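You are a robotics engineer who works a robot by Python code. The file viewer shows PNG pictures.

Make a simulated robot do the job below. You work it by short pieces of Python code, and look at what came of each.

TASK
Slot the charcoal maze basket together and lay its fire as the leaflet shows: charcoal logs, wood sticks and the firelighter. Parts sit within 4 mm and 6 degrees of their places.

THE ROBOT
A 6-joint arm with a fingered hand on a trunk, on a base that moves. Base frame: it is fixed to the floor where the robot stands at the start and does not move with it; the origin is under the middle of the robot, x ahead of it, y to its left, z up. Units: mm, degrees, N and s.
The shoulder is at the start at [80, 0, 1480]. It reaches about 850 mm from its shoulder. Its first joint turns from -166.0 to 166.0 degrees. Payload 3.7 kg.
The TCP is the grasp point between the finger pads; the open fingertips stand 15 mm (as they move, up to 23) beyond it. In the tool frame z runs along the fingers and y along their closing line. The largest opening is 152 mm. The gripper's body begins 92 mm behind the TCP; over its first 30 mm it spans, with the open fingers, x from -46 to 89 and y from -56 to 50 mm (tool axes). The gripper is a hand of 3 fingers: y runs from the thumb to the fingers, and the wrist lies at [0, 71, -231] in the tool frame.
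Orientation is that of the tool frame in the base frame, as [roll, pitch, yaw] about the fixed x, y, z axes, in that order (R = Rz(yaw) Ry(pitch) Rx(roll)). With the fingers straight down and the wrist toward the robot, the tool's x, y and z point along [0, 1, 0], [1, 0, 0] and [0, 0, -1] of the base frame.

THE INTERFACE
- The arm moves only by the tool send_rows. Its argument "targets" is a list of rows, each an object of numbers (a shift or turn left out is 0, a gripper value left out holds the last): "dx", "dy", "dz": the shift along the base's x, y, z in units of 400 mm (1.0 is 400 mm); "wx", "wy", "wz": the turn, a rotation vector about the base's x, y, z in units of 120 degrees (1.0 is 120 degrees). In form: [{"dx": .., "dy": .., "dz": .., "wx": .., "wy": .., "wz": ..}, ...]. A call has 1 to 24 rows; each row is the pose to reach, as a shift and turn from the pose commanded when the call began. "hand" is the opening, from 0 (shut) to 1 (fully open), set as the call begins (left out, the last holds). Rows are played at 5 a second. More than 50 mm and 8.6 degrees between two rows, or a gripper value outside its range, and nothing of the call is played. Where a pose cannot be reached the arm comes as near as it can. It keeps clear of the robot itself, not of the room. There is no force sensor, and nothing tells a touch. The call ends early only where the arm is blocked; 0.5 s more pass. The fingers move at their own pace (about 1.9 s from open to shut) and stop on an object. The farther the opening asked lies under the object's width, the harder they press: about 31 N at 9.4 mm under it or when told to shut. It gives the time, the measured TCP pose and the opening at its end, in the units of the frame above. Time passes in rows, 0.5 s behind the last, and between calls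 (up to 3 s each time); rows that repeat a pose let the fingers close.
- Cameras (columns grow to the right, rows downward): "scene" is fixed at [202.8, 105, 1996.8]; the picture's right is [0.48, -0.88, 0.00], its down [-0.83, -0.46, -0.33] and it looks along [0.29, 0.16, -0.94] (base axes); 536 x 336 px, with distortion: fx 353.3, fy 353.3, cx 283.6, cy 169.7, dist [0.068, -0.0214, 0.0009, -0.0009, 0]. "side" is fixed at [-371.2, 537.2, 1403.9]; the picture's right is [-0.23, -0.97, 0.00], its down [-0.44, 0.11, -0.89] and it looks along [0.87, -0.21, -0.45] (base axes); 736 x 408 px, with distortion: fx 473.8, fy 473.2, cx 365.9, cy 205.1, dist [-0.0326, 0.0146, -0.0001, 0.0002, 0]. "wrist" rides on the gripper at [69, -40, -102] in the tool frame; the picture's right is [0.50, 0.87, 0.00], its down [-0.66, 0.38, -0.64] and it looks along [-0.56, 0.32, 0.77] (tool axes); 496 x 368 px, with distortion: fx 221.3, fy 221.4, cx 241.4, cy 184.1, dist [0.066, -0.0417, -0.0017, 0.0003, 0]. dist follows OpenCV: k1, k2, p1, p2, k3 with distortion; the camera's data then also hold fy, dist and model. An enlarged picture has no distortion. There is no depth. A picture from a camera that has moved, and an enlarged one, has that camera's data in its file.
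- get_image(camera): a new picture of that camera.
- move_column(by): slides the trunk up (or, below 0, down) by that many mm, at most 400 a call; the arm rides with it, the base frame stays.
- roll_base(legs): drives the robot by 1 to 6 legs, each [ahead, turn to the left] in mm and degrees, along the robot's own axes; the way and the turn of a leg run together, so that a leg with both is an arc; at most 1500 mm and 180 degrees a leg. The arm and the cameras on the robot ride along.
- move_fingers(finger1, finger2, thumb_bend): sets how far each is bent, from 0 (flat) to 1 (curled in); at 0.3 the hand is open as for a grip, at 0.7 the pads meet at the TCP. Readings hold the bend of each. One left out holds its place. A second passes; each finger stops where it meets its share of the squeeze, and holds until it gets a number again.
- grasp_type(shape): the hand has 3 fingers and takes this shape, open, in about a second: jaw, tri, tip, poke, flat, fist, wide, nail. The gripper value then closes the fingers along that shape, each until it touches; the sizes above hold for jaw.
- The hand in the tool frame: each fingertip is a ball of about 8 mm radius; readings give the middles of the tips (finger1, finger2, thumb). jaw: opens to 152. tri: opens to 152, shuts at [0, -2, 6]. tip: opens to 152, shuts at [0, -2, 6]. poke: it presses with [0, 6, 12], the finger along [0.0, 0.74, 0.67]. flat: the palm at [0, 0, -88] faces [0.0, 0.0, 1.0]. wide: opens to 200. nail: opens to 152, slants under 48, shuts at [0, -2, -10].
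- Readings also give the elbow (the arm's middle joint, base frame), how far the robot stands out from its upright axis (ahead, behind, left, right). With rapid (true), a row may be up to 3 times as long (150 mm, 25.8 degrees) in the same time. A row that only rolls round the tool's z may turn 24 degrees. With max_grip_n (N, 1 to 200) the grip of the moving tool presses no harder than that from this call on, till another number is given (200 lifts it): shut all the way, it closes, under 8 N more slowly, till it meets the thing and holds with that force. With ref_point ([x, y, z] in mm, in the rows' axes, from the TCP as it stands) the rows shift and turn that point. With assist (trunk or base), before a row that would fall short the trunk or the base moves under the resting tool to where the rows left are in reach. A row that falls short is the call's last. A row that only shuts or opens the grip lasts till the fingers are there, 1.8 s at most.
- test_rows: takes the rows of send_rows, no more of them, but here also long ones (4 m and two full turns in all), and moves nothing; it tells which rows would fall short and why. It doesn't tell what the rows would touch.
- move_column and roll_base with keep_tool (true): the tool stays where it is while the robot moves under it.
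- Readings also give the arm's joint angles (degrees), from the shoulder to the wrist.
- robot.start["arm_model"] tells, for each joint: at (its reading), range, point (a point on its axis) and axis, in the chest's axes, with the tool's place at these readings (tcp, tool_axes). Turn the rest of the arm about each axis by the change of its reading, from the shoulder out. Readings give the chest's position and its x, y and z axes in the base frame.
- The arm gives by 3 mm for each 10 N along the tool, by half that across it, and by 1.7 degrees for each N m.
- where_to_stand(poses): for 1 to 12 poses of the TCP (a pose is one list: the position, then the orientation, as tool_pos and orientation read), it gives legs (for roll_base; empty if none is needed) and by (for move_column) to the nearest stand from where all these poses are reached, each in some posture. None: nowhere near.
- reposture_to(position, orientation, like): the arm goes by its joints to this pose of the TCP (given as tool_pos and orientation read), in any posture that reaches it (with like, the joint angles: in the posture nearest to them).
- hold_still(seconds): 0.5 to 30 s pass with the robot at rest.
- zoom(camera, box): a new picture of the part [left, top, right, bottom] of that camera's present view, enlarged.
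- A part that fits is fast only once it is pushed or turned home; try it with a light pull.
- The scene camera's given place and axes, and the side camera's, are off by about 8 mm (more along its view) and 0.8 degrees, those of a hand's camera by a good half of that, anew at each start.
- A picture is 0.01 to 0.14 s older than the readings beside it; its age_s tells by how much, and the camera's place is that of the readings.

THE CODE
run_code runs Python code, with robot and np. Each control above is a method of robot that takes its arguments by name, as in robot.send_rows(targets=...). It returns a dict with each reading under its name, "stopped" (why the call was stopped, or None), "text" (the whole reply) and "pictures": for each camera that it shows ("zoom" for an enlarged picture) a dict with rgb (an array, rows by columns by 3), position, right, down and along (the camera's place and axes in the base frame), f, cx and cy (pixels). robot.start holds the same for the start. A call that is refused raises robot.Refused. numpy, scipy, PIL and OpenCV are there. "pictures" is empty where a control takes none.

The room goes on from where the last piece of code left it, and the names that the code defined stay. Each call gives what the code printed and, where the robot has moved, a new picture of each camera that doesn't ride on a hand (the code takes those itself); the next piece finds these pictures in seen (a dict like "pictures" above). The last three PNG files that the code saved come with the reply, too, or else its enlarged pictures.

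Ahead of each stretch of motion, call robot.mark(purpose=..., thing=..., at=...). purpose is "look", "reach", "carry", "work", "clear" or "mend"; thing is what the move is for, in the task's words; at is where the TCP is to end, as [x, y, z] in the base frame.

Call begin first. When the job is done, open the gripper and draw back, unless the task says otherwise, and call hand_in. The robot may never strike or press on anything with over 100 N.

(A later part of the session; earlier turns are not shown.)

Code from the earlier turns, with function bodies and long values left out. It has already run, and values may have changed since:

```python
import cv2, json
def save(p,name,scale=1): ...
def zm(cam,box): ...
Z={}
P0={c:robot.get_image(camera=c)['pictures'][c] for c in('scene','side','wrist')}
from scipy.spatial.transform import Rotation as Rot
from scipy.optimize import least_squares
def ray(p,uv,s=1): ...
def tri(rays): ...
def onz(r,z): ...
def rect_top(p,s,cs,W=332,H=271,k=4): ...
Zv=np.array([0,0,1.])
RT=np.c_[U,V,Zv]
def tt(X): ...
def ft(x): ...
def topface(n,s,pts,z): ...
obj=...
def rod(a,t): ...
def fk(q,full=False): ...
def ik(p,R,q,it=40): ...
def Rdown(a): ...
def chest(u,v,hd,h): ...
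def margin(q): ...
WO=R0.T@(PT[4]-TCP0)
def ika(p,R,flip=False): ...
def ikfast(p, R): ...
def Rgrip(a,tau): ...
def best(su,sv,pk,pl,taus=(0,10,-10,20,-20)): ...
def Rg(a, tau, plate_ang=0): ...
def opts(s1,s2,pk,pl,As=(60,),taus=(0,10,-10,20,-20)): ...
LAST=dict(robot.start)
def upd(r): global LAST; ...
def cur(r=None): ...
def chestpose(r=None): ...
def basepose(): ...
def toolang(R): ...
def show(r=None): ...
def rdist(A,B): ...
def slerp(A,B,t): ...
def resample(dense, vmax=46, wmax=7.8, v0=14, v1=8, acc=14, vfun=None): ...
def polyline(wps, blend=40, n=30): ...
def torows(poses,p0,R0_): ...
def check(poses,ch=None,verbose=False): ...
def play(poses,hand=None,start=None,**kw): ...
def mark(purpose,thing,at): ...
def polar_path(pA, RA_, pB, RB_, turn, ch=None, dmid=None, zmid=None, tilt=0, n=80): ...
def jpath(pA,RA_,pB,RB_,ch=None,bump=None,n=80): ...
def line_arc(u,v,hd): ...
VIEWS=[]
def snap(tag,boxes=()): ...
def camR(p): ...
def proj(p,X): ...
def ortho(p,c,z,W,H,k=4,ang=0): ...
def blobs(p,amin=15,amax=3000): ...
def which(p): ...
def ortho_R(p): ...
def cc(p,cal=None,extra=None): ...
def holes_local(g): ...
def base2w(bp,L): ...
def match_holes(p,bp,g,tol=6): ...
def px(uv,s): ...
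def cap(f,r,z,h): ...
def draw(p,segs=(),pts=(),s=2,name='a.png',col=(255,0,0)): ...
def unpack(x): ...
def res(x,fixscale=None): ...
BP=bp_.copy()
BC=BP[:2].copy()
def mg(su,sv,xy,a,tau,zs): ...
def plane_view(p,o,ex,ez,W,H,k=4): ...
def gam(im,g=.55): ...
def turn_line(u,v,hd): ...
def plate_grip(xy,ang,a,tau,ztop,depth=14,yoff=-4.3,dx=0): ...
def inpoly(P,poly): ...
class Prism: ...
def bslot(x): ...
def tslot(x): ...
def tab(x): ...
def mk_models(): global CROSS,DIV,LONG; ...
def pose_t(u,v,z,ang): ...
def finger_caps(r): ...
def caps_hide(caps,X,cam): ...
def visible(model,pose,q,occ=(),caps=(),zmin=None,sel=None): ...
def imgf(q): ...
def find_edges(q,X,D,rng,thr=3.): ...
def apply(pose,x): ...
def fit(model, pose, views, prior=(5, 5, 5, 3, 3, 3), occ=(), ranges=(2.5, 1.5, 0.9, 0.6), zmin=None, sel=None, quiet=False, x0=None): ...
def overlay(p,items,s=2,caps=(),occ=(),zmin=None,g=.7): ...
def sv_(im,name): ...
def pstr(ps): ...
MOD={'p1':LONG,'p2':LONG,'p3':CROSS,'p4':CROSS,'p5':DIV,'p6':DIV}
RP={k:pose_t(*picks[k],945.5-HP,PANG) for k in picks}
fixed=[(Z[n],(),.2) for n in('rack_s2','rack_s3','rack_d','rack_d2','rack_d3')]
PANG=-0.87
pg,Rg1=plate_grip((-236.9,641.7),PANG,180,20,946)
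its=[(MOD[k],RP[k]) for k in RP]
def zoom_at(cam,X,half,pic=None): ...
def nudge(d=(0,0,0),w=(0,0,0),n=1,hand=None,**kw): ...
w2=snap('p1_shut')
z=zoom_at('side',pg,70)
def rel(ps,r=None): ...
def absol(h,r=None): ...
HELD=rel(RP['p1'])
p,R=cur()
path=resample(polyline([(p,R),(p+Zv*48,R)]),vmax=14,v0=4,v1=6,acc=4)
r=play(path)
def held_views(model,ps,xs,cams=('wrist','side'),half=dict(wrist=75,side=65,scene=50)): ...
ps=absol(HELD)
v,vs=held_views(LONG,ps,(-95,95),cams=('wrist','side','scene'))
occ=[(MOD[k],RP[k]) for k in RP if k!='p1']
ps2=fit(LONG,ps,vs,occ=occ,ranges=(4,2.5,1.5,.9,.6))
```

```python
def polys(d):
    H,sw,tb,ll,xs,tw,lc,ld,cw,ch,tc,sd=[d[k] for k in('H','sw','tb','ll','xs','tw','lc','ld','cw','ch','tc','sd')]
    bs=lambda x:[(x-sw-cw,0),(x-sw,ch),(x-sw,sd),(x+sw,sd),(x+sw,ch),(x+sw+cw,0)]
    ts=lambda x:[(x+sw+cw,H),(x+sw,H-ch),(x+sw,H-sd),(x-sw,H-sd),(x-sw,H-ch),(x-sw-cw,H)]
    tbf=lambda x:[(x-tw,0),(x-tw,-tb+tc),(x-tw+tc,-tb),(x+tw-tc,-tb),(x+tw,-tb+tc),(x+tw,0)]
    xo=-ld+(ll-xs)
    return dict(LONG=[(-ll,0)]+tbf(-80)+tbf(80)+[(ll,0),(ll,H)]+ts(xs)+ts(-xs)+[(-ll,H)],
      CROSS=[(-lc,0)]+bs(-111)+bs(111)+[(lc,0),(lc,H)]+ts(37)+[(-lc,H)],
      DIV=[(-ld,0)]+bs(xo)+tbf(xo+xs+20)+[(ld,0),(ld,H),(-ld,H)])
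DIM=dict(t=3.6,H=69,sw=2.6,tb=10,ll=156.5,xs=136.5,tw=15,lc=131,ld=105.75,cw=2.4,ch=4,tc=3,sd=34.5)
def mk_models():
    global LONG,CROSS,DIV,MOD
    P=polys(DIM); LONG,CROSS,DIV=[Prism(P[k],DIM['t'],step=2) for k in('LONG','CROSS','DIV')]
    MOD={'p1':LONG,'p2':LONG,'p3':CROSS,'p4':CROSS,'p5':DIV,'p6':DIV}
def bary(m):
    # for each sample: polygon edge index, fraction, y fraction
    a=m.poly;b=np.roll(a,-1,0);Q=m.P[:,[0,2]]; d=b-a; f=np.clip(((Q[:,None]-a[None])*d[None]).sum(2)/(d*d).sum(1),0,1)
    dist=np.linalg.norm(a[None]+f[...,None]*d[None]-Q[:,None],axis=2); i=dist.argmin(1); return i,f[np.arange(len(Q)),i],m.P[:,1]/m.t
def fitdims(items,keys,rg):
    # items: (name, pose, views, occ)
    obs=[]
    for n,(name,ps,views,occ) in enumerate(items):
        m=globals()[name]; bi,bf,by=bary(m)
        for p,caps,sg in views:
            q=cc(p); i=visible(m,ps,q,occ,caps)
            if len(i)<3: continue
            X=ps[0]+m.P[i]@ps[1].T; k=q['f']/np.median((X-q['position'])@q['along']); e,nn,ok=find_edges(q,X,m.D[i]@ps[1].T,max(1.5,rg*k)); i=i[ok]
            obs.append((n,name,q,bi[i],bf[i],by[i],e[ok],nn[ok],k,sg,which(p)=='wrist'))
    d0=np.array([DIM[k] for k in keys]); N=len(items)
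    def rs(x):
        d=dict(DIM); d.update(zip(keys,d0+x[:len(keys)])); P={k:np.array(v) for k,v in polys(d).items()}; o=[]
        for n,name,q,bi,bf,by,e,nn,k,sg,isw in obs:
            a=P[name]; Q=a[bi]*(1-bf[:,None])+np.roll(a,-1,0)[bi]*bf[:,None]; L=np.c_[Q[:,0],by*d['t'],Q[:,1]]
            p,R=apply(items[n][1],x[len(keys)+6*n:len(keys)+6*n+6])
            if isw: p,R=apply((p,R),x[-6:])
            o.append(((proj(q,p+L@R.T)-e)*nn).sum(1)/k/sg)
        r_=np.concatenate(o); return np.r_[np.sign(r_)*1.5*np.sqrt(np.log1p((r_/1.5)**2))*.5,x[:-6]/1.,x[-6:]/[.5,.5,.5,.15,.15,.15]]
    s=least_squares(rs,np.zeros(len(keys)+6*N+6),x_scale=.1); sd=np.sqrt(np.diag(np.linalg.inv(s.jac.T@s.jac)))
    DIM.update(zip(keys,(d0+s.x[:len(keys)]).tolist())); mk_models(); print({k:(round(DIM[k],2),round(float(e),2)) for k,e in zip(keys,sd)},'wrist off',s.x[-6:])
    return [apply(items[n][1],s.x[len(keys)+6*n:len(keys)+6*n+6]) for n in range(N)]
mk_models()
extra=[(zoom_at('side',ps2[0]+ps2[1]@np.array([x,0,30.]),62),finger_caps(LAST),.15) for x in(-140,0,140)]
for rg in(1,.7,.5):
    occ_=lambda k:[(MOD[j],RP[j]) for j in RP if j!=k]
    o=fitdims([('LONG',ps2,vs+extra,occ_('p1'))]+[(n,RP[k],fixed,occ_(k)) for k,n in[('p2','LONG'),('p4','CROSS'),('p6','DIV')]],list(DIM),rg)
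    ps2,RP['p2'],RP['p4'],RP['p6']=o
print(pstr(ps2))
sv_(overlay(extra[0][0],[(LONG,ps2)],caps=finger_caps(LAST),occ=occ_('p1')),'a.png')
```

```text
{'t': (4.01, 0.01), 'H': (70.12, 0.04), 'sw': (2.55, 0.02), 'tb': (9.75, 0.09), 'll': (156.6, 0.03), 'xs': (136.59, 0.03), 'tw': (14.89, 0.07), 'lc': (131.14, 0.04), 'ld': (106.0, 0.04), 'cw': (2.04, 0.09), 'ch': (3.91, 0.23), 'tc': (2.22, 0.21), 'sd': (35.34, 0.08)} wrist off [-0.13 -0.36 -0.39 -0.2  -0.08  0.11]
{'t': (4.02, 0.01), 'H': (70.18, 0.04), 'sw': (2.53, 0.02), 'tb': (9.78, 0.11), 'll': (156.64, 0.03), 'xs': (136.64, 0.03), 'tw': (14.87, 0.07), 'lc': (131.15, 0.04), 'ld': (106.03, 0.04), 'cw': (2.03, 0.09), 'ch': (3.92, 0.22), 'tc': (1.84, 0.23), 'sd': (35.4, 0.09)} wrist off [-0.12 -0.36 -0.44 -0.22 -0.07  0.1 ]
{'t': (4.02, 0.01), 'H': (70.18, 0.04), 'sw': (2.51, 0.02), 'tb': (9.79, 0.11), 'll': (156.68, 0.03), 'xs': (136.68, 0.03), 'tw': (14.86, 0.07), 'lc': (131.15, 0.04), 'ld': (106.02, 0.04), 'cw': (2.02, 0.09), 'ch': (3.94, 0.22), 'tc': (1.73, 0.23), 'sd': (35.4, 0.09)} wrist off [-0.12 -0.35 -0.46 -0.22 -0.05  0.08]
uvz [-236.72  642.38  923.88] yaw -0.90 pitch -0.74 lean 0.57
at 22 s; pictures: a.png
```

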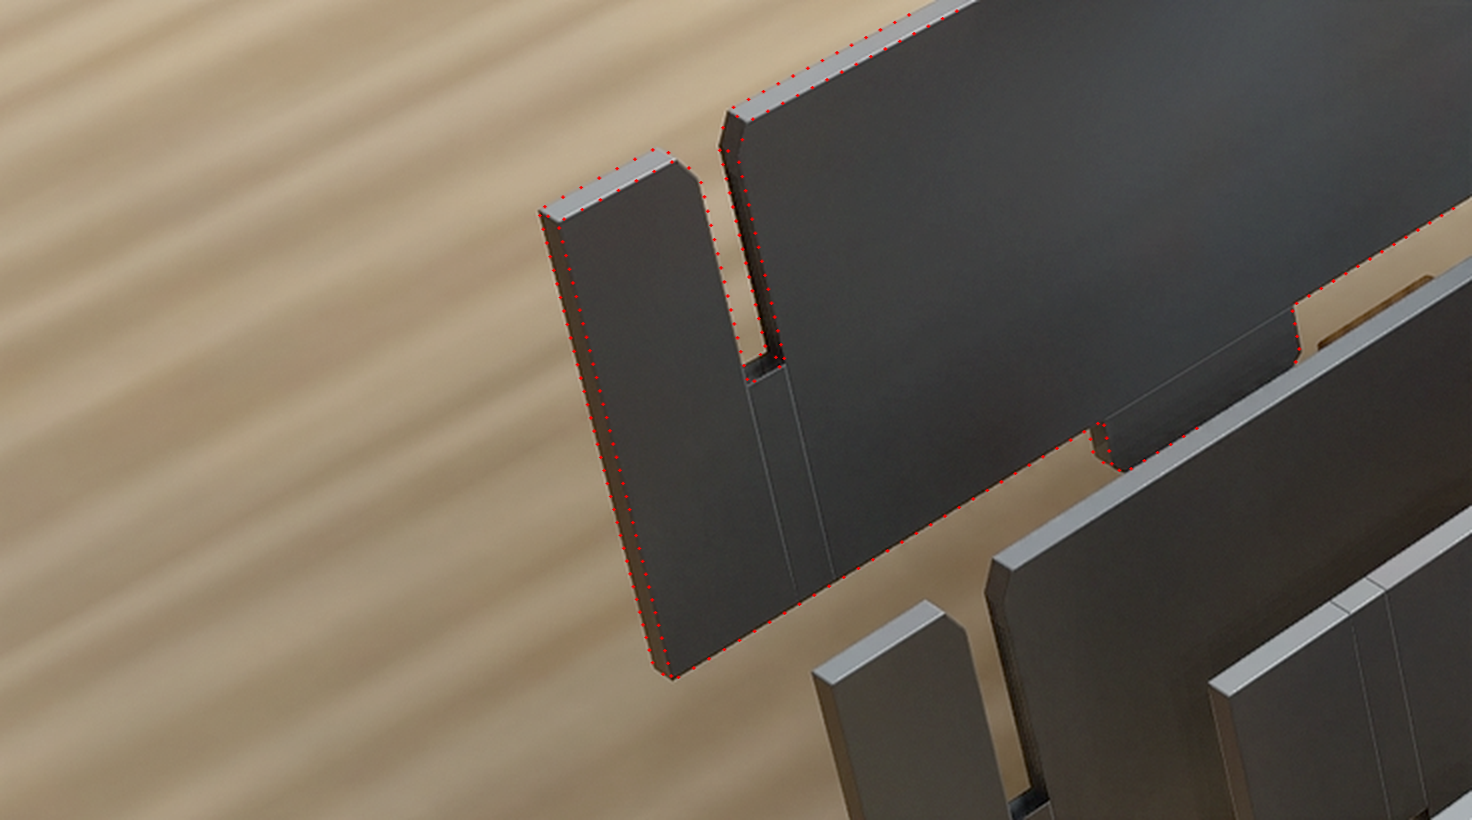

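```python
DIM.update(t=4,H=70,sw=2.5,tb=10,ll=156.5,xs=136.5,tw=15,lc=131,ld=106,cw=2,ch=4,tc=2,sd=35.3); mk_models(); HP=70
for k in('p2','p3','p4','p5','p6'):
    RP[k]=fit(MOD[k],RP[k],fixed,occ=[(MOD[j],RP[j]) for j in RP if j!=k],ranges=(1,.7,.5),prior=(2,2,2,1,.3,.5),quiet=True); print(k,pstr(RP[k]))
ZT=BP[2]-19
def hexp(a): R_=a/np.sqrt(3); return [(R_*np.cos(t),a/2+R_*np.sin(t)) for t in np.radians(np.arange(0,360,60))]
# loose parts: prism axis is local y
LOG=Prism(hexp(40),85,step=3); STICK=Prism([(-10,0),(10,0),(10,20),(-10,20)],100,step=3,skip=2); CUBE=Prism([(-14,0),(14,0),(14,26),(-14,26)],28,step=3,skip=2)
obj['LI']=('logs_s2',[(864,124),(745,-50),(800,-80),(922,88)],905)
LP={}
lviews=[(Z[n],(),.25) for n in('logs_s','logs_s2','logs_d','base_s','base_d')]
for k,(n,pts,z) in obj.items():
    h={'L':40,'S':20,'F':26}[k[0]]; P=np.array([tt(onz(ray(cc(Z[n]),p,2.5),ZT+h)) for p in pts]); c=P.mean(0); d=(P[1]-P[0]+P[2]-P[3])
    LP[k]=pose_t(c[0],c[1],ZT,np.degrees(np.arctan2(d[1],d[0]))-90)
def lm(k): return {'L':LOG,'S':STICK,'F':CUBE}[k[0]]
def axang(ps): y=tt(ps[1][:,1]); return np.degrees(np.arctan2(y[1],y[0]))
for k in LP:
    occ=[(lm(j),LP[j]) for j in LP if j!=k]+[(MOD[j],RP[j]) for j in RP]
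    LP[k]=fit(lm(k),LP[k],lviews,prior=(4,4,3,.01,.01,4),occ=occ,ranges=(4,2.5,1.5,1),sel=lambda P:P[:,2]>1); print('   ',k,tt(LP[k][0]).round(1),round(axang(LP[k]),1))
its=[(lm(k),LP[k]) for k in LP]
sv_(overlay(Z['logs_d'],its),'a.png');sv_(overlay(Z['logs_s'],its,s=2.5),'b.png')
```

```text
p2 uvz [-237.45  602.36  876.83] yaw -0.89 pitch 0.11 lean 0.18
p3 uvz [-237.58  562.6   876.66] yaw -0.86 pitch 0.07 lean 0.21
p4 uvz [-238.15  522.59  876.62] yaw -0.83 pitch 0.03 lean 0.14
p5 uvz [-238.72  482.74  876.63] yaw -0.83 pitch 0.06 lean 0.23
p6 uvz [-239.44  442.6   876.65] yaw -0.79 pitch -0.02 lean 0.08
fit d [-1.02  0.39 -0.6   0.   -0.    0.95] sd [0.12 0.15 0.14 0.01 0.01 0.14] n/mad [(123, 0.27), (130, 0.27)]
    LA [170.9 968.3 860.5] 7.9
fit d [ 0.53  2.18 -1.42  0.   -0.    0.61] sd [0.08 0.15 0.11 0.01 0.01 0.1 ] n/mad [(165, 0.12), (130, 0.2)]
    LB [ 54.4 922.  859.6] 66.7
fit d [-0.74  0.34 -0.73  0.   -0.   -0.08] sd [0.11 0.12 0.13 0.01 0.01 0.12] n/mad [(131, 0.31), (136, 0.17)]
    LC [185.5 800.6 860.3] 1.4
fit d [-0.22  0.78 -0.76  0.    0.   -0.03] sd [0.06 0.09 0.1  0.01 0.01 0.11] n/mad [(166, 0.17), (43, 0.25), (137, 0.24)]
    LD [ 42.6 750.5 860.3] 111.3
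fit d [-0.75  1.5  -0.5  -0.   -0.   -1.27] sd [0.12 0.11 0.16 0.01 0.01 0.12] n/mad [(154, 0.26), (111, 0.15)]
    LE [ -2.  637.1 860.6] 7.7
fit d [-0.37  0.71 -0.96  0.    0.    1.01] sd [0.06 0.1  0.1  0.01 0.01 0.11] n/mad [(166, 0.09), (132, 0.18)]
    LF [ 98.5 626.9 860.1] 88.6
fit d [ 0.25  0.64 -0.83 -0.   -0.   -0.61] sd [0.09 0.07 0.11 0.01 0.01 0.13] n/mad [(166, 0.19), (137, 0.27)]
    LG [ 81.8 492.2 860.2] -36.0
fit d [-0.13  0.23 -1.28  0.   -0.   -0.22] sd [0.09 0.06 0.12 0.01 0.01 0.06] n/mad [(166, 0.26), (165, 0.17), (121, 0.16), (164, 0.08)]
    LH [213.1 539.2 859.8] 28.9
fit d [-0.04 -0.1   0.49  0.   -0.   -0.71] sd [0.16 0.1  0.22 0.01 0.01 0.1 ] n/mad [(96, 0.52), (95, 0.41), (82, 0.53), (58, 0.38)]
    S1 [210.5 445.9 861.5] 14.5
fit d [-1.2  -0.3   0.44  0.   -0.    0.32] sd [0.15 0.18 0.19 0.01 0.01 0.18] n/mad [(90, 0.48), (96, 0.63)]
    S2 [165.  895.9 861.5] 0.4
fit d [-0.63 -0.65  0.24  0.   -0.   -0.01] sd [0.21 0.14 0.14 0.01 0.01 0.14] n/mad [(91, 0.4), (83, 0.42), (90, 0.56)]
    S3 [475.5 713.5 861.3] -8.8
fit d [-0.32  0.25  0.64 -0.   -0.    0.49] sd [0.15 0.12 0.13 0.01 0.01 0.17] n/mad [(96, 0.4), (95, 0.28)]
    S4 [686.1 471.3 861.7] 79.8
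fit d [ 0.24  0.86 -0.19  0.   -0.   -0.73] sd [0.13 0.12 0.2  0.01 0.01 0.31] n/mad [(59, 0.29), (60, 0.24), (59, 0.22), (40, 0.28)]
    F [382.3 715.2 860.9] 26.8
fit d [ 2.65  6.9  -0.55  0.    0.   -1.26] sd [0.1  0.11 0.11 0.01 0.01 0.19] n/mad [(88, 0.29), (89, 0.22), (125, 0.25), (47, 0.2)]
    LI [211.6 684.4 860.5] 108.4
at 22 s; pictures: a.png, b.png
```

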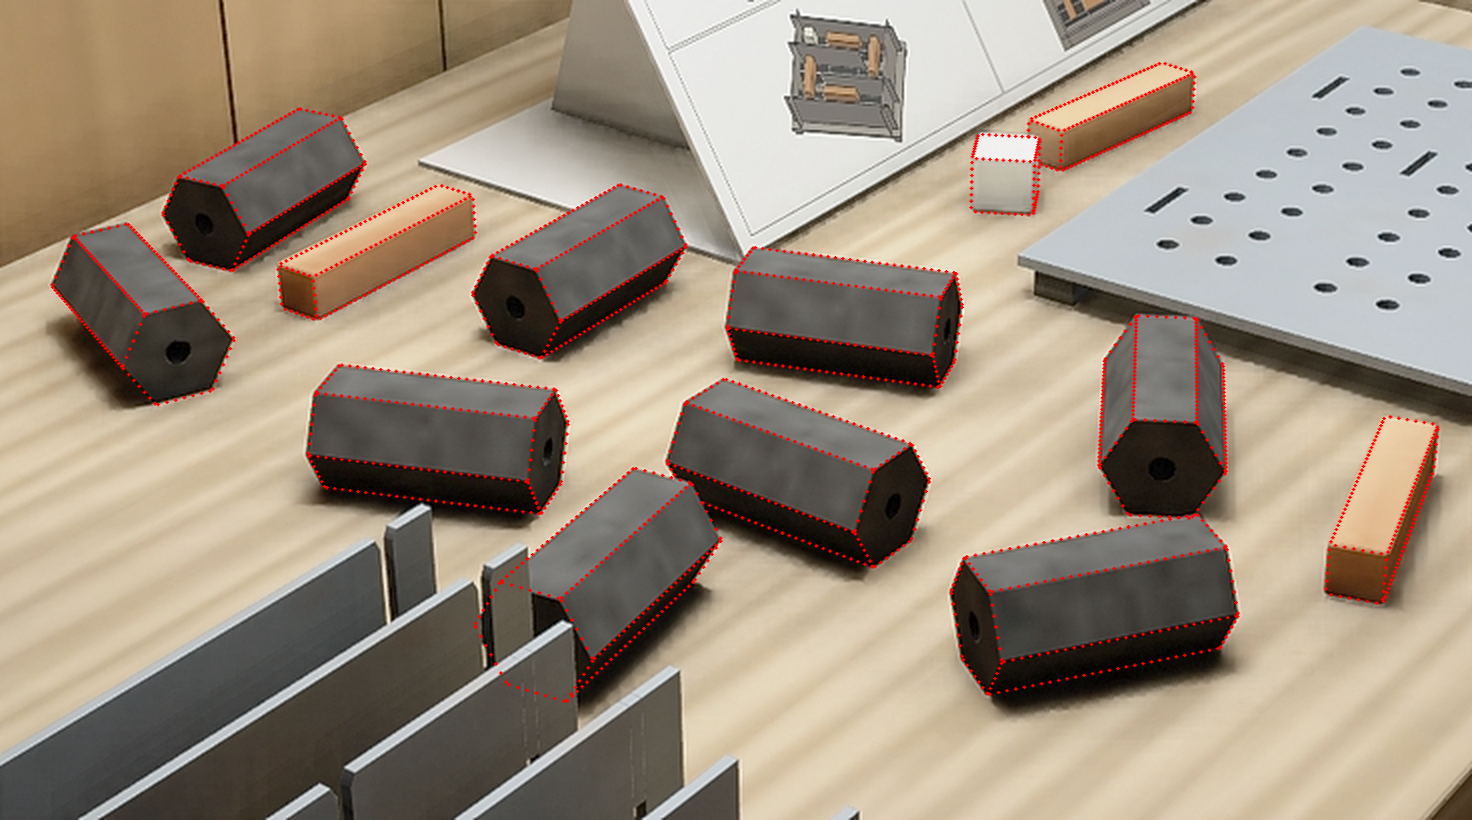

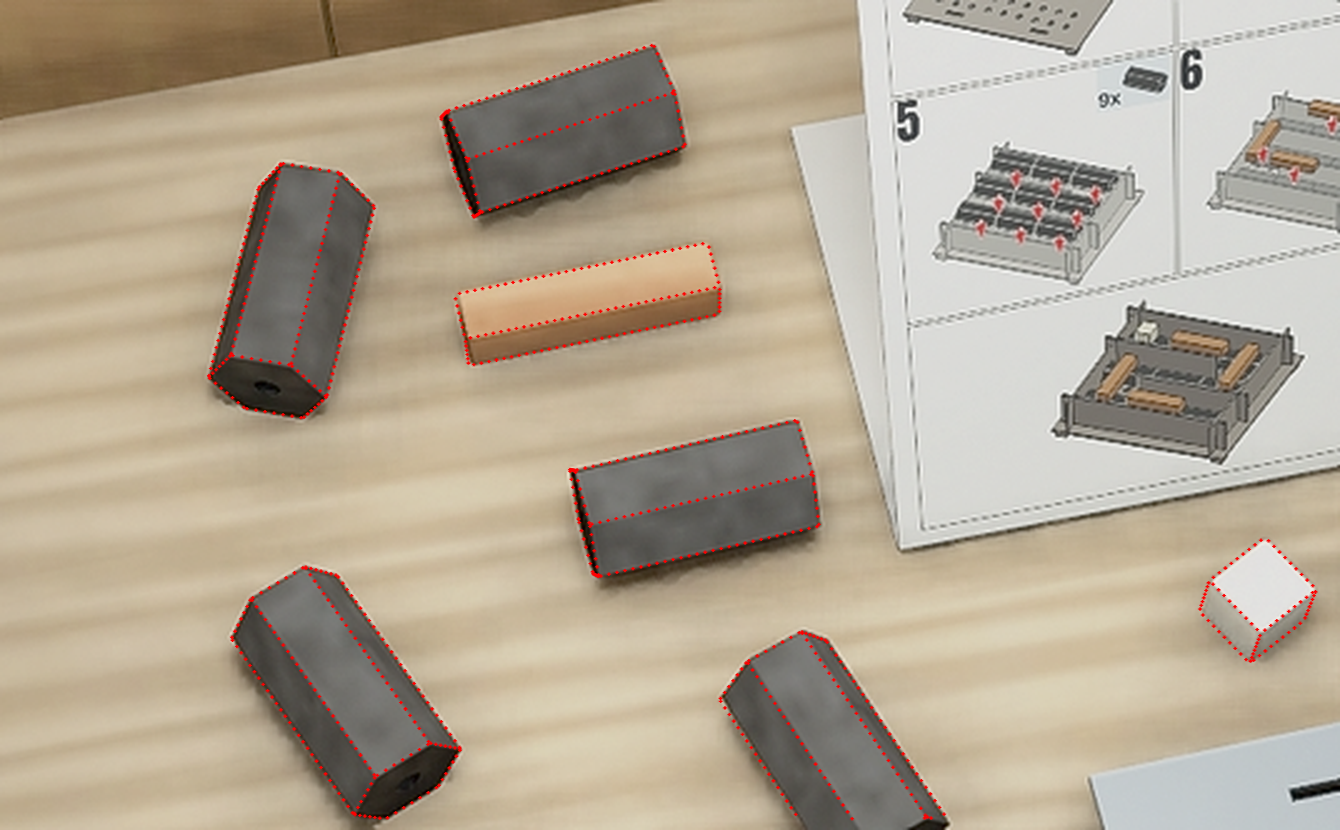

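```python
ZT=860.5; PLACED={}
def obb(m,ps):
    lo=np.array([m.poly[:,0].min(),-m.t/2,m.poly[:,1].min()]);hi=np.array([m.poly[:,0].max(),m.t/2,m.poly[:,1].max()])
    return ps[0]+ps[1]@((lo+hi)/2),ps[1],(hi-lo)/2
def obstacles(skip=()):
    o={k:obb(MOD[k],RP[k]) for k in RP}; o.update({k:obb(lm(k),LP[k]) for k in LP}); o.update({k:obb(*PLACED[k]) for k in PLACED})
    o['base']=(ft([BP[0],BP[1],BP[2]-10]),RT,np.array([165,135,10.])); o['table']=(ft([140,705,ZT-20]),RT,np.array([595,355,20.]))
    Rl=RT@rod(np.array([1.,0,0]),np.radians(-29.5)); o['leaflet']=(ft([474,846,994]),Rl,np.array([217,4,156.])); o['leaflet2']=(ft([474,870,862]),RT,np.array([217,100,3.]))
    o['wall']=(ft([140,1100,1200]),RT,np.array([1500,35,600.]))
    c,Rc=chestpose(); o['column']=(c+Rc@np.array([-115,0,-500.]),Rc,np.array([65,115,500.]))
    return {k:v for k,v in o.items() if k not in skip}
def dist(P,b):
    d=np.abs((P-b[0])@b[1])-b[2]; return np.linalg.norm(np.maximum(d,0),axis=1)+np.minimum(d.max(1),0)
def hand_pts(tips=None):
    r=dict(LAST); r['tool_pos']=[0,0,0];r['orientation']=[0,0,0]
    if tips is not None: r['fingertips']=tips
    P=[];Rr=[]
    for A,B,rad in finger_caps(r)[:9]:
        for f in np.linspace(0,1,6): P.append(A+(B-A)*f);Rr.append(9.7)
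    P+=[np.array([0,0,-125.]),np.array([69,-40,-112.]),np.array([0,30,-180.]),WO];Rr+=[52,24,50,50]
    return np.array(P),np.array(Rr)
def clearance(poses,held=None,skip=(),tips=None,dense=3,n=4):
    ob=obstacles(skip); HPts,Hr=hand_pts(tips); best={}
    pp=[]
    for a,b in zip([cur()]+list(poses[:-1]),poses): pp+=[(a[0]*(1-t)+b[0]*t,slerp(a[1],b[1],t)) for t in np.linspace(0,1,dense+1)[1:]]
    for i,(p,R) in enumerate(pp):
        sets=[('hand',p+HPts@R.T,Hr)]
        if held: m,h=held; sets.append(('part',p+(h[0]+m.P[::3]@h[1].T)@R.T,0))
        for nm,P,rr in sets:
            for k,b in ob.items():
                d=(dist(P,b)-rr).min()
                if d<best.get((nm,k),(1e9,))[0]: best[(nm,k)]=(round(float(d),1),i//dense)
    return sorted([(v[0],k[0],k[1],v[1]) for k,v in best.items()])[:n]
def tool_for(ps,h):
    R=ps[1]@h[1].T; return ps[0]-R@h[0],R
def in_base(x,y,z,yaw): return base2w(BP,[x,y,z])[0],RT@rod(Zv,np.radians(BP[3]+yaw))
HELD=rel(ps2); del RP['p1']
goal=in_base(0,111,17,180); pB,RB=tool_for(goal,HELD); p,R=cur()
def smooth(t): return t*t*(3-2*t)
def carry_path(p,R,pB,RB,turn,ctrl,yawf=lambda t:t,tiltf=None,n=90):
    # Bezier through control points (table frame); hand turns about z, optional outward lean
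    Pc=np.array([p]+[ft(c) for c in ctrl]+[pB]); from math import comb
    N=len(Pc)-1; res=Rot.from_matrix(RB@(rod(Zv,np.radians(turn))@R).T).as_rotvec(); c,Rc=chestpose(); sh=c+Rc@np.array([80,0,0.]); out=[]
    for t in np.linspace(0,1,n):
        X=sum(comb(N,i)*t**i*(1-t)**(N-i)*Pc[i] for i in range(N+1)); f=yawf(t)
        Rr=Rot.from_rotvec(res*f).as_matrix()@rod(Zv,np.radians(turn*f))@R
        if tiltf: e=X-sh;e[2]=0;e/=np.linalg.norm(e); Rr=rod(np.cross(e,Zv),np.radians(tiltf(t)))@Rr
        out.append((X,Rr))
    return out
b=tt(pB); print(b)
dense=carry_path(p,R,pB,RB,-179,[(-190,690,1005),(0,730,1000),(250,670,985),(b[0]-30,b[1],985),(b[0],b[1],985)],yawf=lambda t:np.interp(t,[0,.08,.75,1],[0,0.02,1,1]))
path=resample(dense,vmax=44,wmax=8.2,v0=14,v1=6); print(len(path),check(path,verbose=True)); print(clearance(path,(LONG,HELD),n=8))
```

```text
[465.18 629.8  956.45]
[-218.  658.  988.] 177 6.6 [ -46.23   29.38   69.61   44.24 -108.39   54.44]
[-194.  669.  992.] 173 5.2 [ -43.29   25.85   76.47   45.13 -109.77   57.93]
[-173.  675.  994.] 165 7.2 [ -41.18   21.44   84.08   45.87 -107.83   64.62]
[-149.  680.  995.] 156 9.3 [ -38.87   17.01   91.23   45.96 -105.71   70.67]
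[-123.  684.  996.] 148 11.5 [ -36.33   12.57   97.9    45.51 -103.47   76.09]
[-95. 687. 996.] 140 13.8 [ -33.53    8.13  104.06   44.65 -101.16   80.89]
[-65. 689. 996.] 132 16.2 [-30.38   3.71 109.68  43.49 -98.8   85.07]
[-33. 690. 996.] 124 18.6 [-26.84  -0.65 114.71  42.18 -96.43  88.62]
[ -0. 690. 996.] 116 20.9 [-22.81  -4.88 119.11  40.84 -94.06  91.54]
[ 34. 689. 995.] 108 23.2 [-18.21  -8.9  122.86  39.59 -91.77  93.82]
[ 68. 687. 994.] 100 21.1 [-12.97 -12.62 125.94  38.53 -89.61  95.48]
[102. 684. 993.] 92 18.6 [ -7.05 -15.9  128.35  37.72 -87.67  96.56]
[136. 681. 992.] 83 16.9 [ -0.52 -18.64 130.13  37.18 -86.02  97.18]
[169. 677. 991.] 75 15.7 [  6.44 -20.73 131.32  36.81 -84.67  97.53]
[202. 673. 990.] 67 15.0 [ 13.51 -22.13 131.98  36.49 -83.54  97.92]
[234. 668. 989.] 59 14.8 [ 20.3  -22.84 132.19  36.02 -82.44  98.69]
[264. 664. 988.] 51 15.0 [ 26.41 -22.94 132.02  35.22 -81.19 100.14]
[292. 659. 987.] 43 15.4 [ 31.57 -22.52 131.55  33.92 -79.63 102.5 ]
[319. 655. 986.] 35 16.2 [ 35.63 -21.72 130.83  31.98 -77.7  105.9 ]
[344. 650. 985.] 27 17.1 [ 38.57 -20.63 129.91  29.29 -75.45 110.37]
[366. 646. 984.] 18 18.2 [ 40.49 -19.32 128.8   25.77 -73.03 115.9 ]
[386. 643. 982.] 10 19.5 [ 41.53 -17.84 127.52  21.38 -70.67 122.47]
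[404. 640. 981.] 2 20.9 [ 41.83 -16.22 126.07  16.15 -68.58 130.01]
[436. 634. 977.] 0 24.2 [ 48.07 -13.18 122.79  18.68 -69.43 126.42]
[461. 630. 968.] 0 28.3 [ 52.92 -10.75 118.72  22.07 -69.49 121.22]
[465. 630. 956.] 0 31.1 [ 53.69 -10.51 115.94  22.94 -67.43 119.44]
26 (np.float64(5.2), np.float64(7.6))
[(-3.8, 'part', 'leaflet', 15), (7.0, 'part', 'base', 25), (21.2, 'part', 'LF', 12), (22.6, 'part', 'LI', 14), (23.8, 'part', 'LE', 9), (23.9, 'part', 'LC', 13), (25.3, 'part', 'LD', 11), (26.6, 'part', 'table', 25)]
at 22 s; pictures: none, as the robot has not moved
```

```python
from scipy.interpolate import PchipInterpolator, CubicSpline
def key_path(p,R,pB,RB,keys,turn,n=120):
    # keys: (u,v,z,turn so far[,outward lean]) between start and end
    K=[(*tt(p),0,0)]+[tuple(k)+(0,)*(5-len(k)) for k in keys]+[(*tt(pB),turn,0)]; K=np.array(K,float)
    d=np.diff(K,axis=0); s=np.r_[0,np.cumsum(np.sqrt((d[:,:3]**2).sum(1)+(d[:,3]*3)**2)**.8+1e-3)]; f=PchipInterpolator(s,K)
    res=Rot.from_matrix(RB@(rod(Zv,np.radians(turn))@R).T).as_rotvec(); c,Rc=chestpose(); sh=c+Rc@np.array([80,0,0.]); out=[]
    for x in np.linspace(0,s[-1],n):
        k=f(x); X=ft(k[:3]); g=np.clip((x-s[1])/max(s[-2]-s[1],1e-6),0,1) if len(s)>3 else x/s[-1]
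        Rr=Rot.from_rotvec(res*smooth(g)).as_matrix()@rod(Zv,np.radians(k[3]))@R
        if k[4]: e=X-sh;e[2]=0;e/=np.linalg.norm(e); Rr=rod(np.cross(e,Zv),np.radians(k[4]))@Rr
        out.append((X,Rr))
    return out
def test(path):
    p,R=cur(); idx=np.unique(np.linspace(0,len(path)-1,min(24,len(path))).round().astype(int))
    t=robot.test_rows(targets=torows([path[i] for i in idx],p,R))['text']; return t.split('fingertips')[0].strip()
dense=key_path(p,R,pB,RB,[(-195,672,994,-9),(-110,708,1000,-46),(0,722,1000,-88),(110,712,1000,-127),(220,692,998,-155),(340,660,990,-173),(440,632,978,-179)],-179)
path=resample(dense,vmax=48,wmax=8.4,v0=20,v1=8,acc=20); print(len(path),check(path,verbose=True)); print(clearance(path,(LONG,HELD),n=6)); print(test(path))
```

```text
[-212.  662.  991.] 174 6.8 [ -45.42   28.1    72.3    44.68 -108.21   56.76]
[-185.  677.  995.] 167 7.1 [ -41.92   23.94   80.34   45.64 -107.95   62.79]
[-165.  688.  997.] 159 9.3 [ -39.6    20.45   86.43   45.83 -105.73   68.83]
[-147.  696.  999.] 150 12.2 [ -37.84   17.31   91.6    45.32 -102.79   74.71]
[-131.  702. 1000.] 142 15.5 [-36.39  14.29  96.29  44.19 -99.53  80.46]
[-112.  707. 1000.] 134 18.8 [-35.04  11.22 100.74  42.5  -96.16  86.07]
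[ -92.  712. 1000.] 126 22.2 [-33.65   8.08 105.    40.36 -92.84  91.49]
[ -71.  715. 1000.] 118 25.5 [-32.29   5.12 108.8   37.79 -89.54  96.85]
[ -50.  718. 1000.] 110 28.7 [-30.97   2.34 112.19  34.83 -86.3  102.23]
[ -28.  721. 1000.] 101 31.8 [-29.74  -0.29 115.23  31.47 -83.17 107.73]
[  -6.  722. 1000.] 93 29.0 [-28.62  -2.79 117.96  27.71 -80.2  113.45]
[  16.  722. 1000.] 85 26.6 [-27.67  -5.16 120.41  23.53 -77.42 119.48]
[  37.  720. 1000.] 77 24.4 [-26.86  -7.33 122.55  18.93 -74.95 125.86]
[  59.  718. 1000.] 69 22.6 [-25.99  -9.31 124.41  14.09 -72.93 132.42]
[  83.  715. 1000.] 61 21.0 [-24.77 -11.13 126.03   9.25 -71.44 138.88]
[ 108.  712. 1000.] 52 19.5 [-22.81 -12.8  127.46   4.82 -70.49 144.79]
[ 136.  708. 1000.] 44 18.3 [-19.92 -14.38 128.72   1.   -69.92 149.89]
[166. 703. 999.] 36 17.2 [-16.09 -15.88 129.8   -2.14 -69.54 154.14]
[200. 696. 999.] 28 15.2 [-10.55 -17.34 130.73  -4.   -69.16 156.77]
[241. 687. 997.] 20 15.6 [ -1.96 -18.69 131.41  -3.59 -68.51 156.43]
[286. 675. 994.] 12 15.6 [  8.88 -19.49 131.38  -1.03 -67.61 153.22]
[331. 663. 991.] 7 16.6 [ 20.98 -19.2  130.4    3.91 -67.13 146.73]
[375. 649. 987.] 3 18.5 [ 33.43 -17.66 128.53  10.49 -67.88 137.91]
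[420. 636. 982.] 0 21.7 [ 44.7  -14.79 125.27  16.63 -69.43 129.45]
[453. 631. 970.] 0 27.1 [ 51.64 -11.67 119.94  21.2  -69.33 122.54]
[465. 630. 956.] 0 31.1 [ 53.69 -10.51 115.94  22.94 -67.43 119.44]
26 (np.float64(6.8), np.float64(12.5))
[(-3.1, 'part', 'leaflet', 17), (7.0, 'part', 'base', 25), (20.7, 'part', 'LI', 21), (26.6, 'part', 'table', 25), (28.4, 'part', 'LF', 18), (28.6, 'part', 'LE', 12)]
every row is in reach
at 22 s; pictures: scene, side
```

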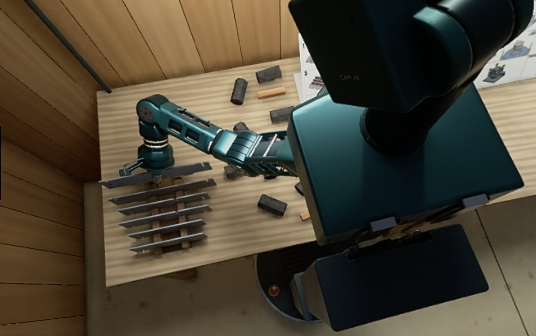

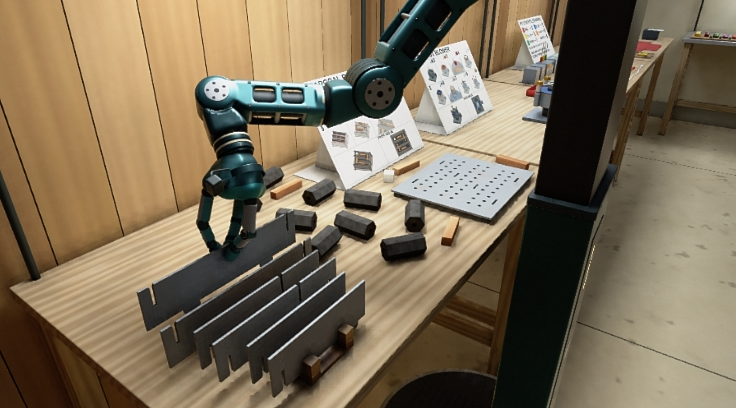

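```python
dense=key_path(p,R,pB,RB,[(-195,670,994,-9),(-125,692,1004,-46),(-35,695,1012,-88),(70,682,1018,-127),(190,664,1016,-156),(330,645,1000,-173),(440,631,978,-179)],-179)
path=resample(dense,vmax=48,wmax=8.4,v0=20,v1=8,acc=20); print(len(path),check(path)); print(clearance(path,(LONG,HELD),n=6)); print(test(path))
```

```text
26 (np.float64(2.5), np.float64(14.7))
[(7.0, 'part', 'base', 25), (23.2, 'part', 'p2', 6), (26.6, 'part', 'table', 25), (30.1, 'part', 'LI', 22), (31.2, 'part', 'LE', 0), (39.1, 'hand', 'p2', 0)]
would fall short: row 19, 20, 21, 22, 23, 24 (row 19: the arm would meet the robot's body; short by 65.0 mm and 9.0 degrees; another posture of the arm reaches the last pose; with assist the robot looks for a place from which the rows are in reach)
at 22 s; pictures: scene, side
```

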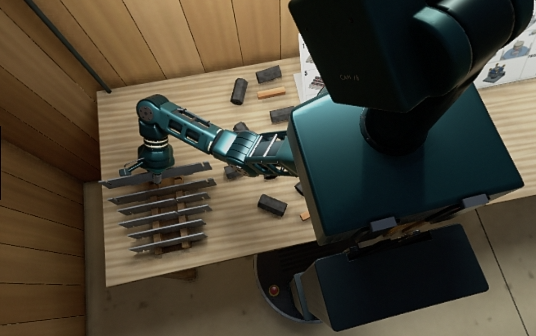

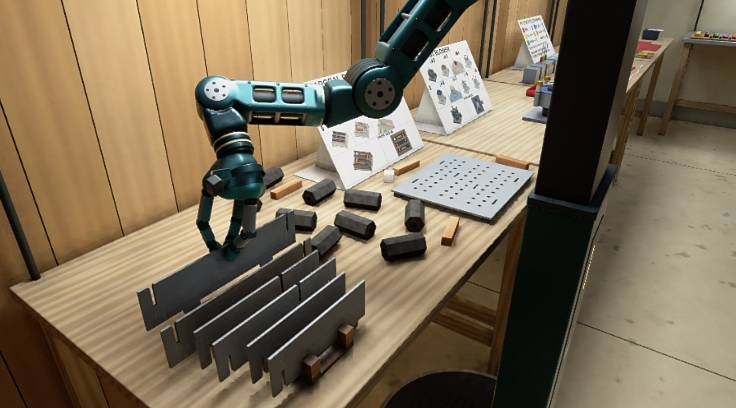

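```python
def minJ2(path):
    c,Rc=chestpose(); return round(min(ika(Rc.T@(p-c),Rc.T@R)[1] for p,R in path),1)
for keys in ([(-195,668,992,-9),(-135,690,1002,-46),(-50,700,1020,-88),(60,695,1045,-129),(185,685,1050,-158),(330,655,1020,-174),(440,631,982,-179)],
             [(-195,668,992,-9),(-135,690,1002,-46),(-55,700,1020,-88),(50,692,1045,-129),(175,675,1050,-158),(330,655,1020,-174),(440,631,982,-179)]):
    dense=key_path(p,R,pB,RB,keys,-179)
    path=resample(dense,vmax=48,wmax=8.4,v0=20,v1=8,acc=20); print(len(path),check(path),minJ2(path)); print(clearance(path,(LONG,HELD),n=6)); print(test(path))
```

```text
27 (np.float64(3.2), np.float64(13.5)) -18.6
[(7.0, 'part', 'base', 26), (14.2, 'part', 'p2', 6), (26.6, 'part', 'table', 26), (29.6, 'part', 'LE', 1), (38.3, 'hand', 'p2', 0), (39.3, 'part', 'LI', 24)]
every row is in reach
27 (np.float64(0.0), np.float64(13.8)) -19.0
[(7.0, 'part', 'base', 26), (13.6, 'part', 'p2', 7), (26.6, 'part', 'table', 26), (29.6, 'part', 'LE', 1), (38.4, 'hand', 'p2', 0), (39.3, 'part', 'LI', 24)]
every row is in reach
at 22 s; pictures: scene, side
```

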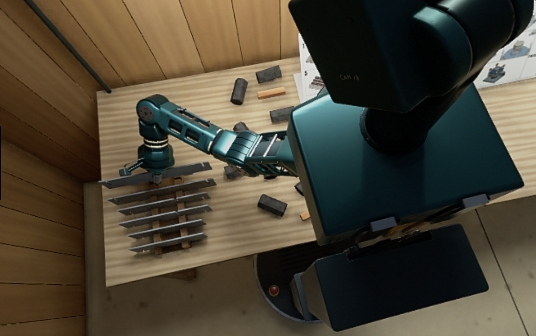

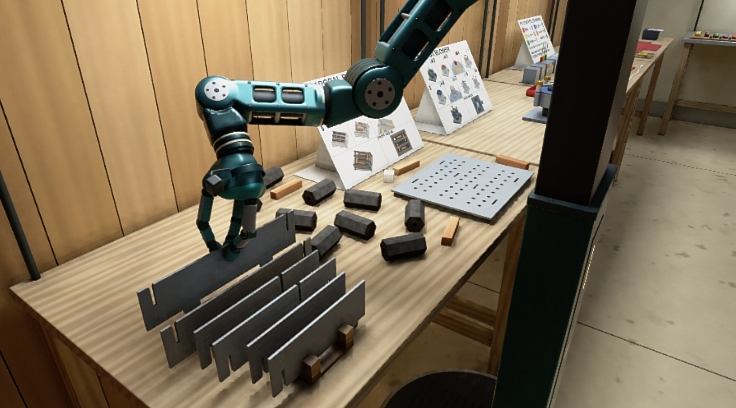

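```python
goal=in_base(0,111,19,180); pB,RB=tool_for(goal,HELD)
dense=key_path(p,R,pB,RB,[(-190,672,993,-9),(-122,697,1003,-46),(-40,703,1020,-88),(65,697,1043,-128),(185,686,1047,-157),(330,655,1020,-174),(445,631,984,-179)],-179)
path=resample(dense,vmax=60,wmax=10.6,v0=12,v1=8,acc=18); print(len(path),check(path),minJ2(path)); print(clearance(path,(LONG,HELD),n=6)); t=test(path); print(t)
if len(path)<=24 and 'every row' in t:
    r=play(path,rapid=True); show(); print(tt(pB))
    v=snap('hover1'); save(v['full'],'a.png',2)
```

```text
23 (np.float64(4.5), np.float64(16.5)) -18.7
[(9.0, 'part', 'base', 22), (28.3, 'part', 'p2', 6), (28.6, 'part', 'table', 22), (29.3, 'part', 'LE', 1), (37.2, 'hand', 'p2', 0), (42.3, 'part', 'LI', 20)]
every row is in reach
t 26.6 tcp [466.  629.2 959.1] a -0.15 lean [18.84, 0.55] w 5.0 q [53.6, -10.4, 0.0, 116.4, 22.8, -67.9, 119.5] base [208.2 332.7  91.5] h 1480.5
   tips [[5.0, 3.1, 4.2], [-5.1, 2.9, 4.3], [-0.5, -10.3, 6.2]] bend [0.71, 0.71, 0.68]
[465.18 629.8  958.45]
at 27 s; pictures: scene, side, a.png
```

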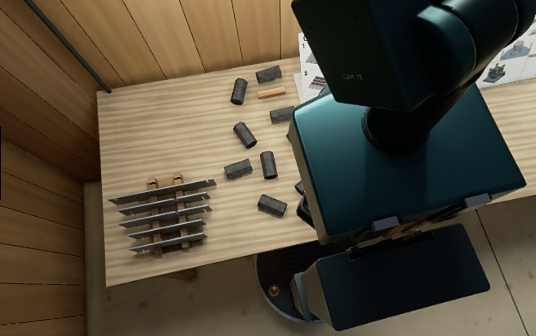

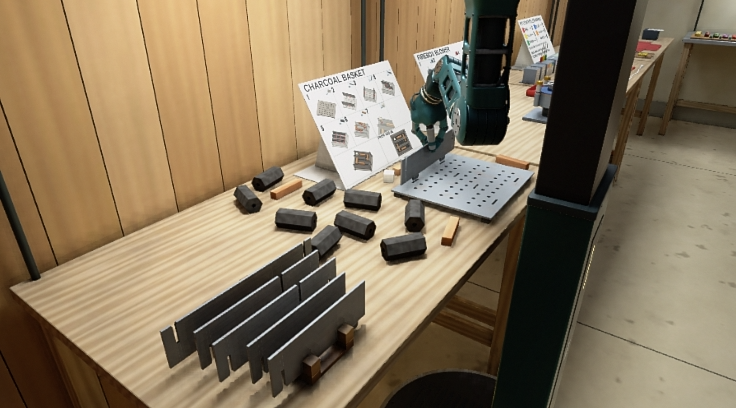

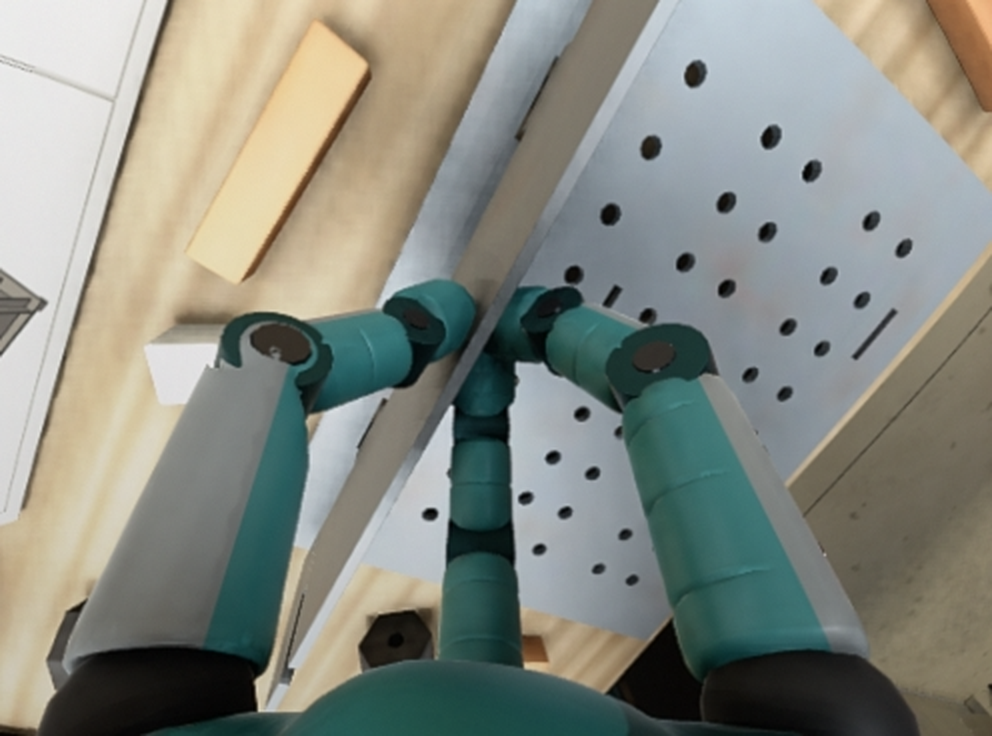

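```python
class Flat:
    t=100
    def __init__(s,hr=4.4,sl=15.5,sw=2.5):
        P=[];D=[]
        for h in holes_local([30,74,14]):
            for a in np.radians(np.arange(0,360,36)+18): P.append(h+hr*np.array([np.cos(a),np.sin(a),0]));D.append([-np.sin(a),np.cos(a),0])
        for x,y in SLOTS:
            for sg in(-1,1):
                for xx in np.linspace(-14,14,15): P.append([x+xx,y+sg*sw,0]);D.append([1,0,0])
                for yy in(-1.2,0,1.2): P.append([x+sg*sl,y+yy,0]);D.append([0,1,0])
        s.P=np.array(P,float);s.D=np.array(D,float);s.N1=s.N2=np.tile([0,0,1.],(len(P),1))
SLOTS=[(-80,111),(80,111),(-80,-111),(80,-111),(20,37),(-20,-37)]
BASE=Flat()
def fixcam(pics,caps,occ,prior=(1.2,1.2,1.2,.3,.3,.3),quiet=False,ranges=(2.5,1.5,.9,.6)):
    # corrected copies of the pictures, such that the base plate lies at BP
    ref=in_base(0,0,0,0); got=fit(BASE,ref,[(p,caps,.12) for p in pics],prior=prior,occ=occ,ranges=ranges,quiet=quiet)
    dR=ref[1]@got[1].T; out=[]
    for p in pics:
        q=dict(cc(p)); q['position']=ref[0]+dR@(q['position']-got[0])
        for k in('right','down','along'): q[k]=dR@q[k]
        out.append(q)
    return out,(dR,ref[0]-dR@got[0])
def tobase(ps):
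    ref=in_base(0,0,0,0); return ref[1].T@(ps[0]-ref[0]),ref[1].T@ps[1]
def report(ps,pts):
    b=tobase(ps); x=b[1][:,0]
    print('in base: o',b[0].round(2),'yaw %.2f pitch %.2f lean %.2f'%(np.degrees(np.arctan2(x[1],x[0])),np.degrees(np.arcsin(x[2])),np.degrees(np.arcsin(b[1][2,1]))),'| pts',[(b[0]+b[1]@np.array(q,float)).round(2).tolist() for q in pts])
def placed_occ(): return list(PLACED.values())
WB=[[200,0,370,126],[290,20,470,154],[120,170,290,296],[130,230,300,356],[250,120,420,246]]
def measure(model,ps,xs,sidehalf=62,quiet=True,cams=('wrist','side'),prior=(3,3,3,2,2,2),ranges=(3,2,1.2,.8,.5),wb=None):
    v=snap('m'); caps=finger_caps(LAST); occ=placed_occ(); out={}
    wz=[zm('wrist',b) for b in (wb or WB)]; v['z']=wz
    wz,corr=fixcam(wz,caps,occ+[(model,ps)],quiet=quiet); views=[(q,caps,.12) for q in wz]
    sz=[]
    for cam in cams[1:]:
        zz=[zoom_at(cam,ps[0]+ps[1]@np.array([x,0,25.]),sidehalf if cam=='side' else 48) for x in xs]; sz+=zz; views+=[(q,caps,.15) for q in zz]
    ps2=fit(model,ps,views,prior=prior,occ=occ,ranges=ranges,zmin=BP[2]+.3,quiet=quiet)
    return ps2,dict(v=v,wz=wz,sz=sz,caps=caps,corr=corr,views=views)
ps=absol(HELD); TABS=[(80,0,-10),(-80,0,-10)]; report(ps,TABS)
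ps2,M=measure(LONG,ps,(-100,100),quiet=False); report(ps2,TABS)
fit(BASE,in_base(0,0,0,0),[(q,M['caps'],.15) for q in M['sz']],prior=(1,1,.01,.01,.01,.3),occ=[(LONG,ps2)],ranges=(1.5,1,.6))
for sub in (M['views'][:5],M['views'][5:]): report(fit(LONG,ps2,sub,prior=(1,1,1,1,1,1),ranges=(.8,.5),zmin=BP[2]+.3),TABS)
def ov2(q,model,ps,M,s=2):
    im=overlay(q,[(model,ps)],caps=M['caps'],occ=placed_occ(),zmin=BP[2]+.3,s=s); qq=cc(q); ref=in_base(0,0,0,0)
    i=visible(BASE,ref,qq,placed_occ()+[(model,ps)],M['caps'])
    if len(i):
        for u_ in (proj(qq,ref[0]+BASE.P[i]@ref[1].T)+.5)*s-.5: cv2.circle(im,tuple(np.round(u_*16).astype(int).tolist()),16,(0,255,0),-1,cv2.LINE_AA,4)
    return im
sv_(ov2(M['wz'][0],LONG,ps2,M),'a.png');sv_(ov2(M['wz'][2],LONG,ps2,M),'b.png');sv_(ov2(M['sz'][0],LONG,ps2,M),'c.png')
```

```text
in base: o [  0.95 110.38  19.65] yaw -179.90 pitch -0.14 lean 0.00 | pts [[-79.03, 110.23, 9.46], [80.97, 110.52, 9.85]]
fit d [ 0.57 -1.61  1.28  0.02  0.02 -0.03] sd [0.04 0.05 0.08 0.06 0.05 0.03] n/mad [(50, 0.13), (114, 0.19), (68, 0.18), (52, 0.29), (93, 0.29)]
fit d [-0.27  1.39 -2.12  0.01 -0.72 -0.05] sd [0.07 0.03 0.03 0.03 0.02 0.01] n/mad [(111, 0.1), (27, 0.08), (140, 0.07), (95, 0.04), (16, 0.1), (426, 0.09), (451, 0.09)]
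in base: o [  0.68 111.76  17.53] yaw -179.95 pitch -0.86 lean -0.01 | pts [[-79.16, 111.69, 6.34], [80.82, 111.84, 8.73]]
fit d [-0.12 -0.14  0.   -0.   -0.   -0.03] sd [0.06 0.03 0.01 0.01 0.01 0.03] n/mad [(323, 0.1), (426, 0.13)]
fit d [ 0.24 -0.24 -1.19  0.06  0.35 -0.03] sd [0.37 0.1  0.56 0.08 0.26 0.07] n/mad [(111, 0.13), (27, 0.21), (140, 0.03), (96, 0.03), (16, 0.04)]
in base: o [  0.92 111.53  16.35] yaw -179.98 pitch -0.51 lean -0.07 | pts [[-78.99, 111.5, 5.64], [81.0, 111.57, 7.05]]
fit d [ 0.06  0.01  0.04  0.1  -0.03 -0.04] sd [0.69 0.33 0.3  0.05 0.02 0.02] n/mad [(426, 0.08), (451, 0.07)]
in base: o [  0.74 111.78  17.58] yaw -179.99 pitch -0.88 lean -0.11 | pts [[-79.1, 111.78, 6.34], [80.88, 111.81, 8.81]]
at 27 s; pictures: a.png, b.png, c.png
```

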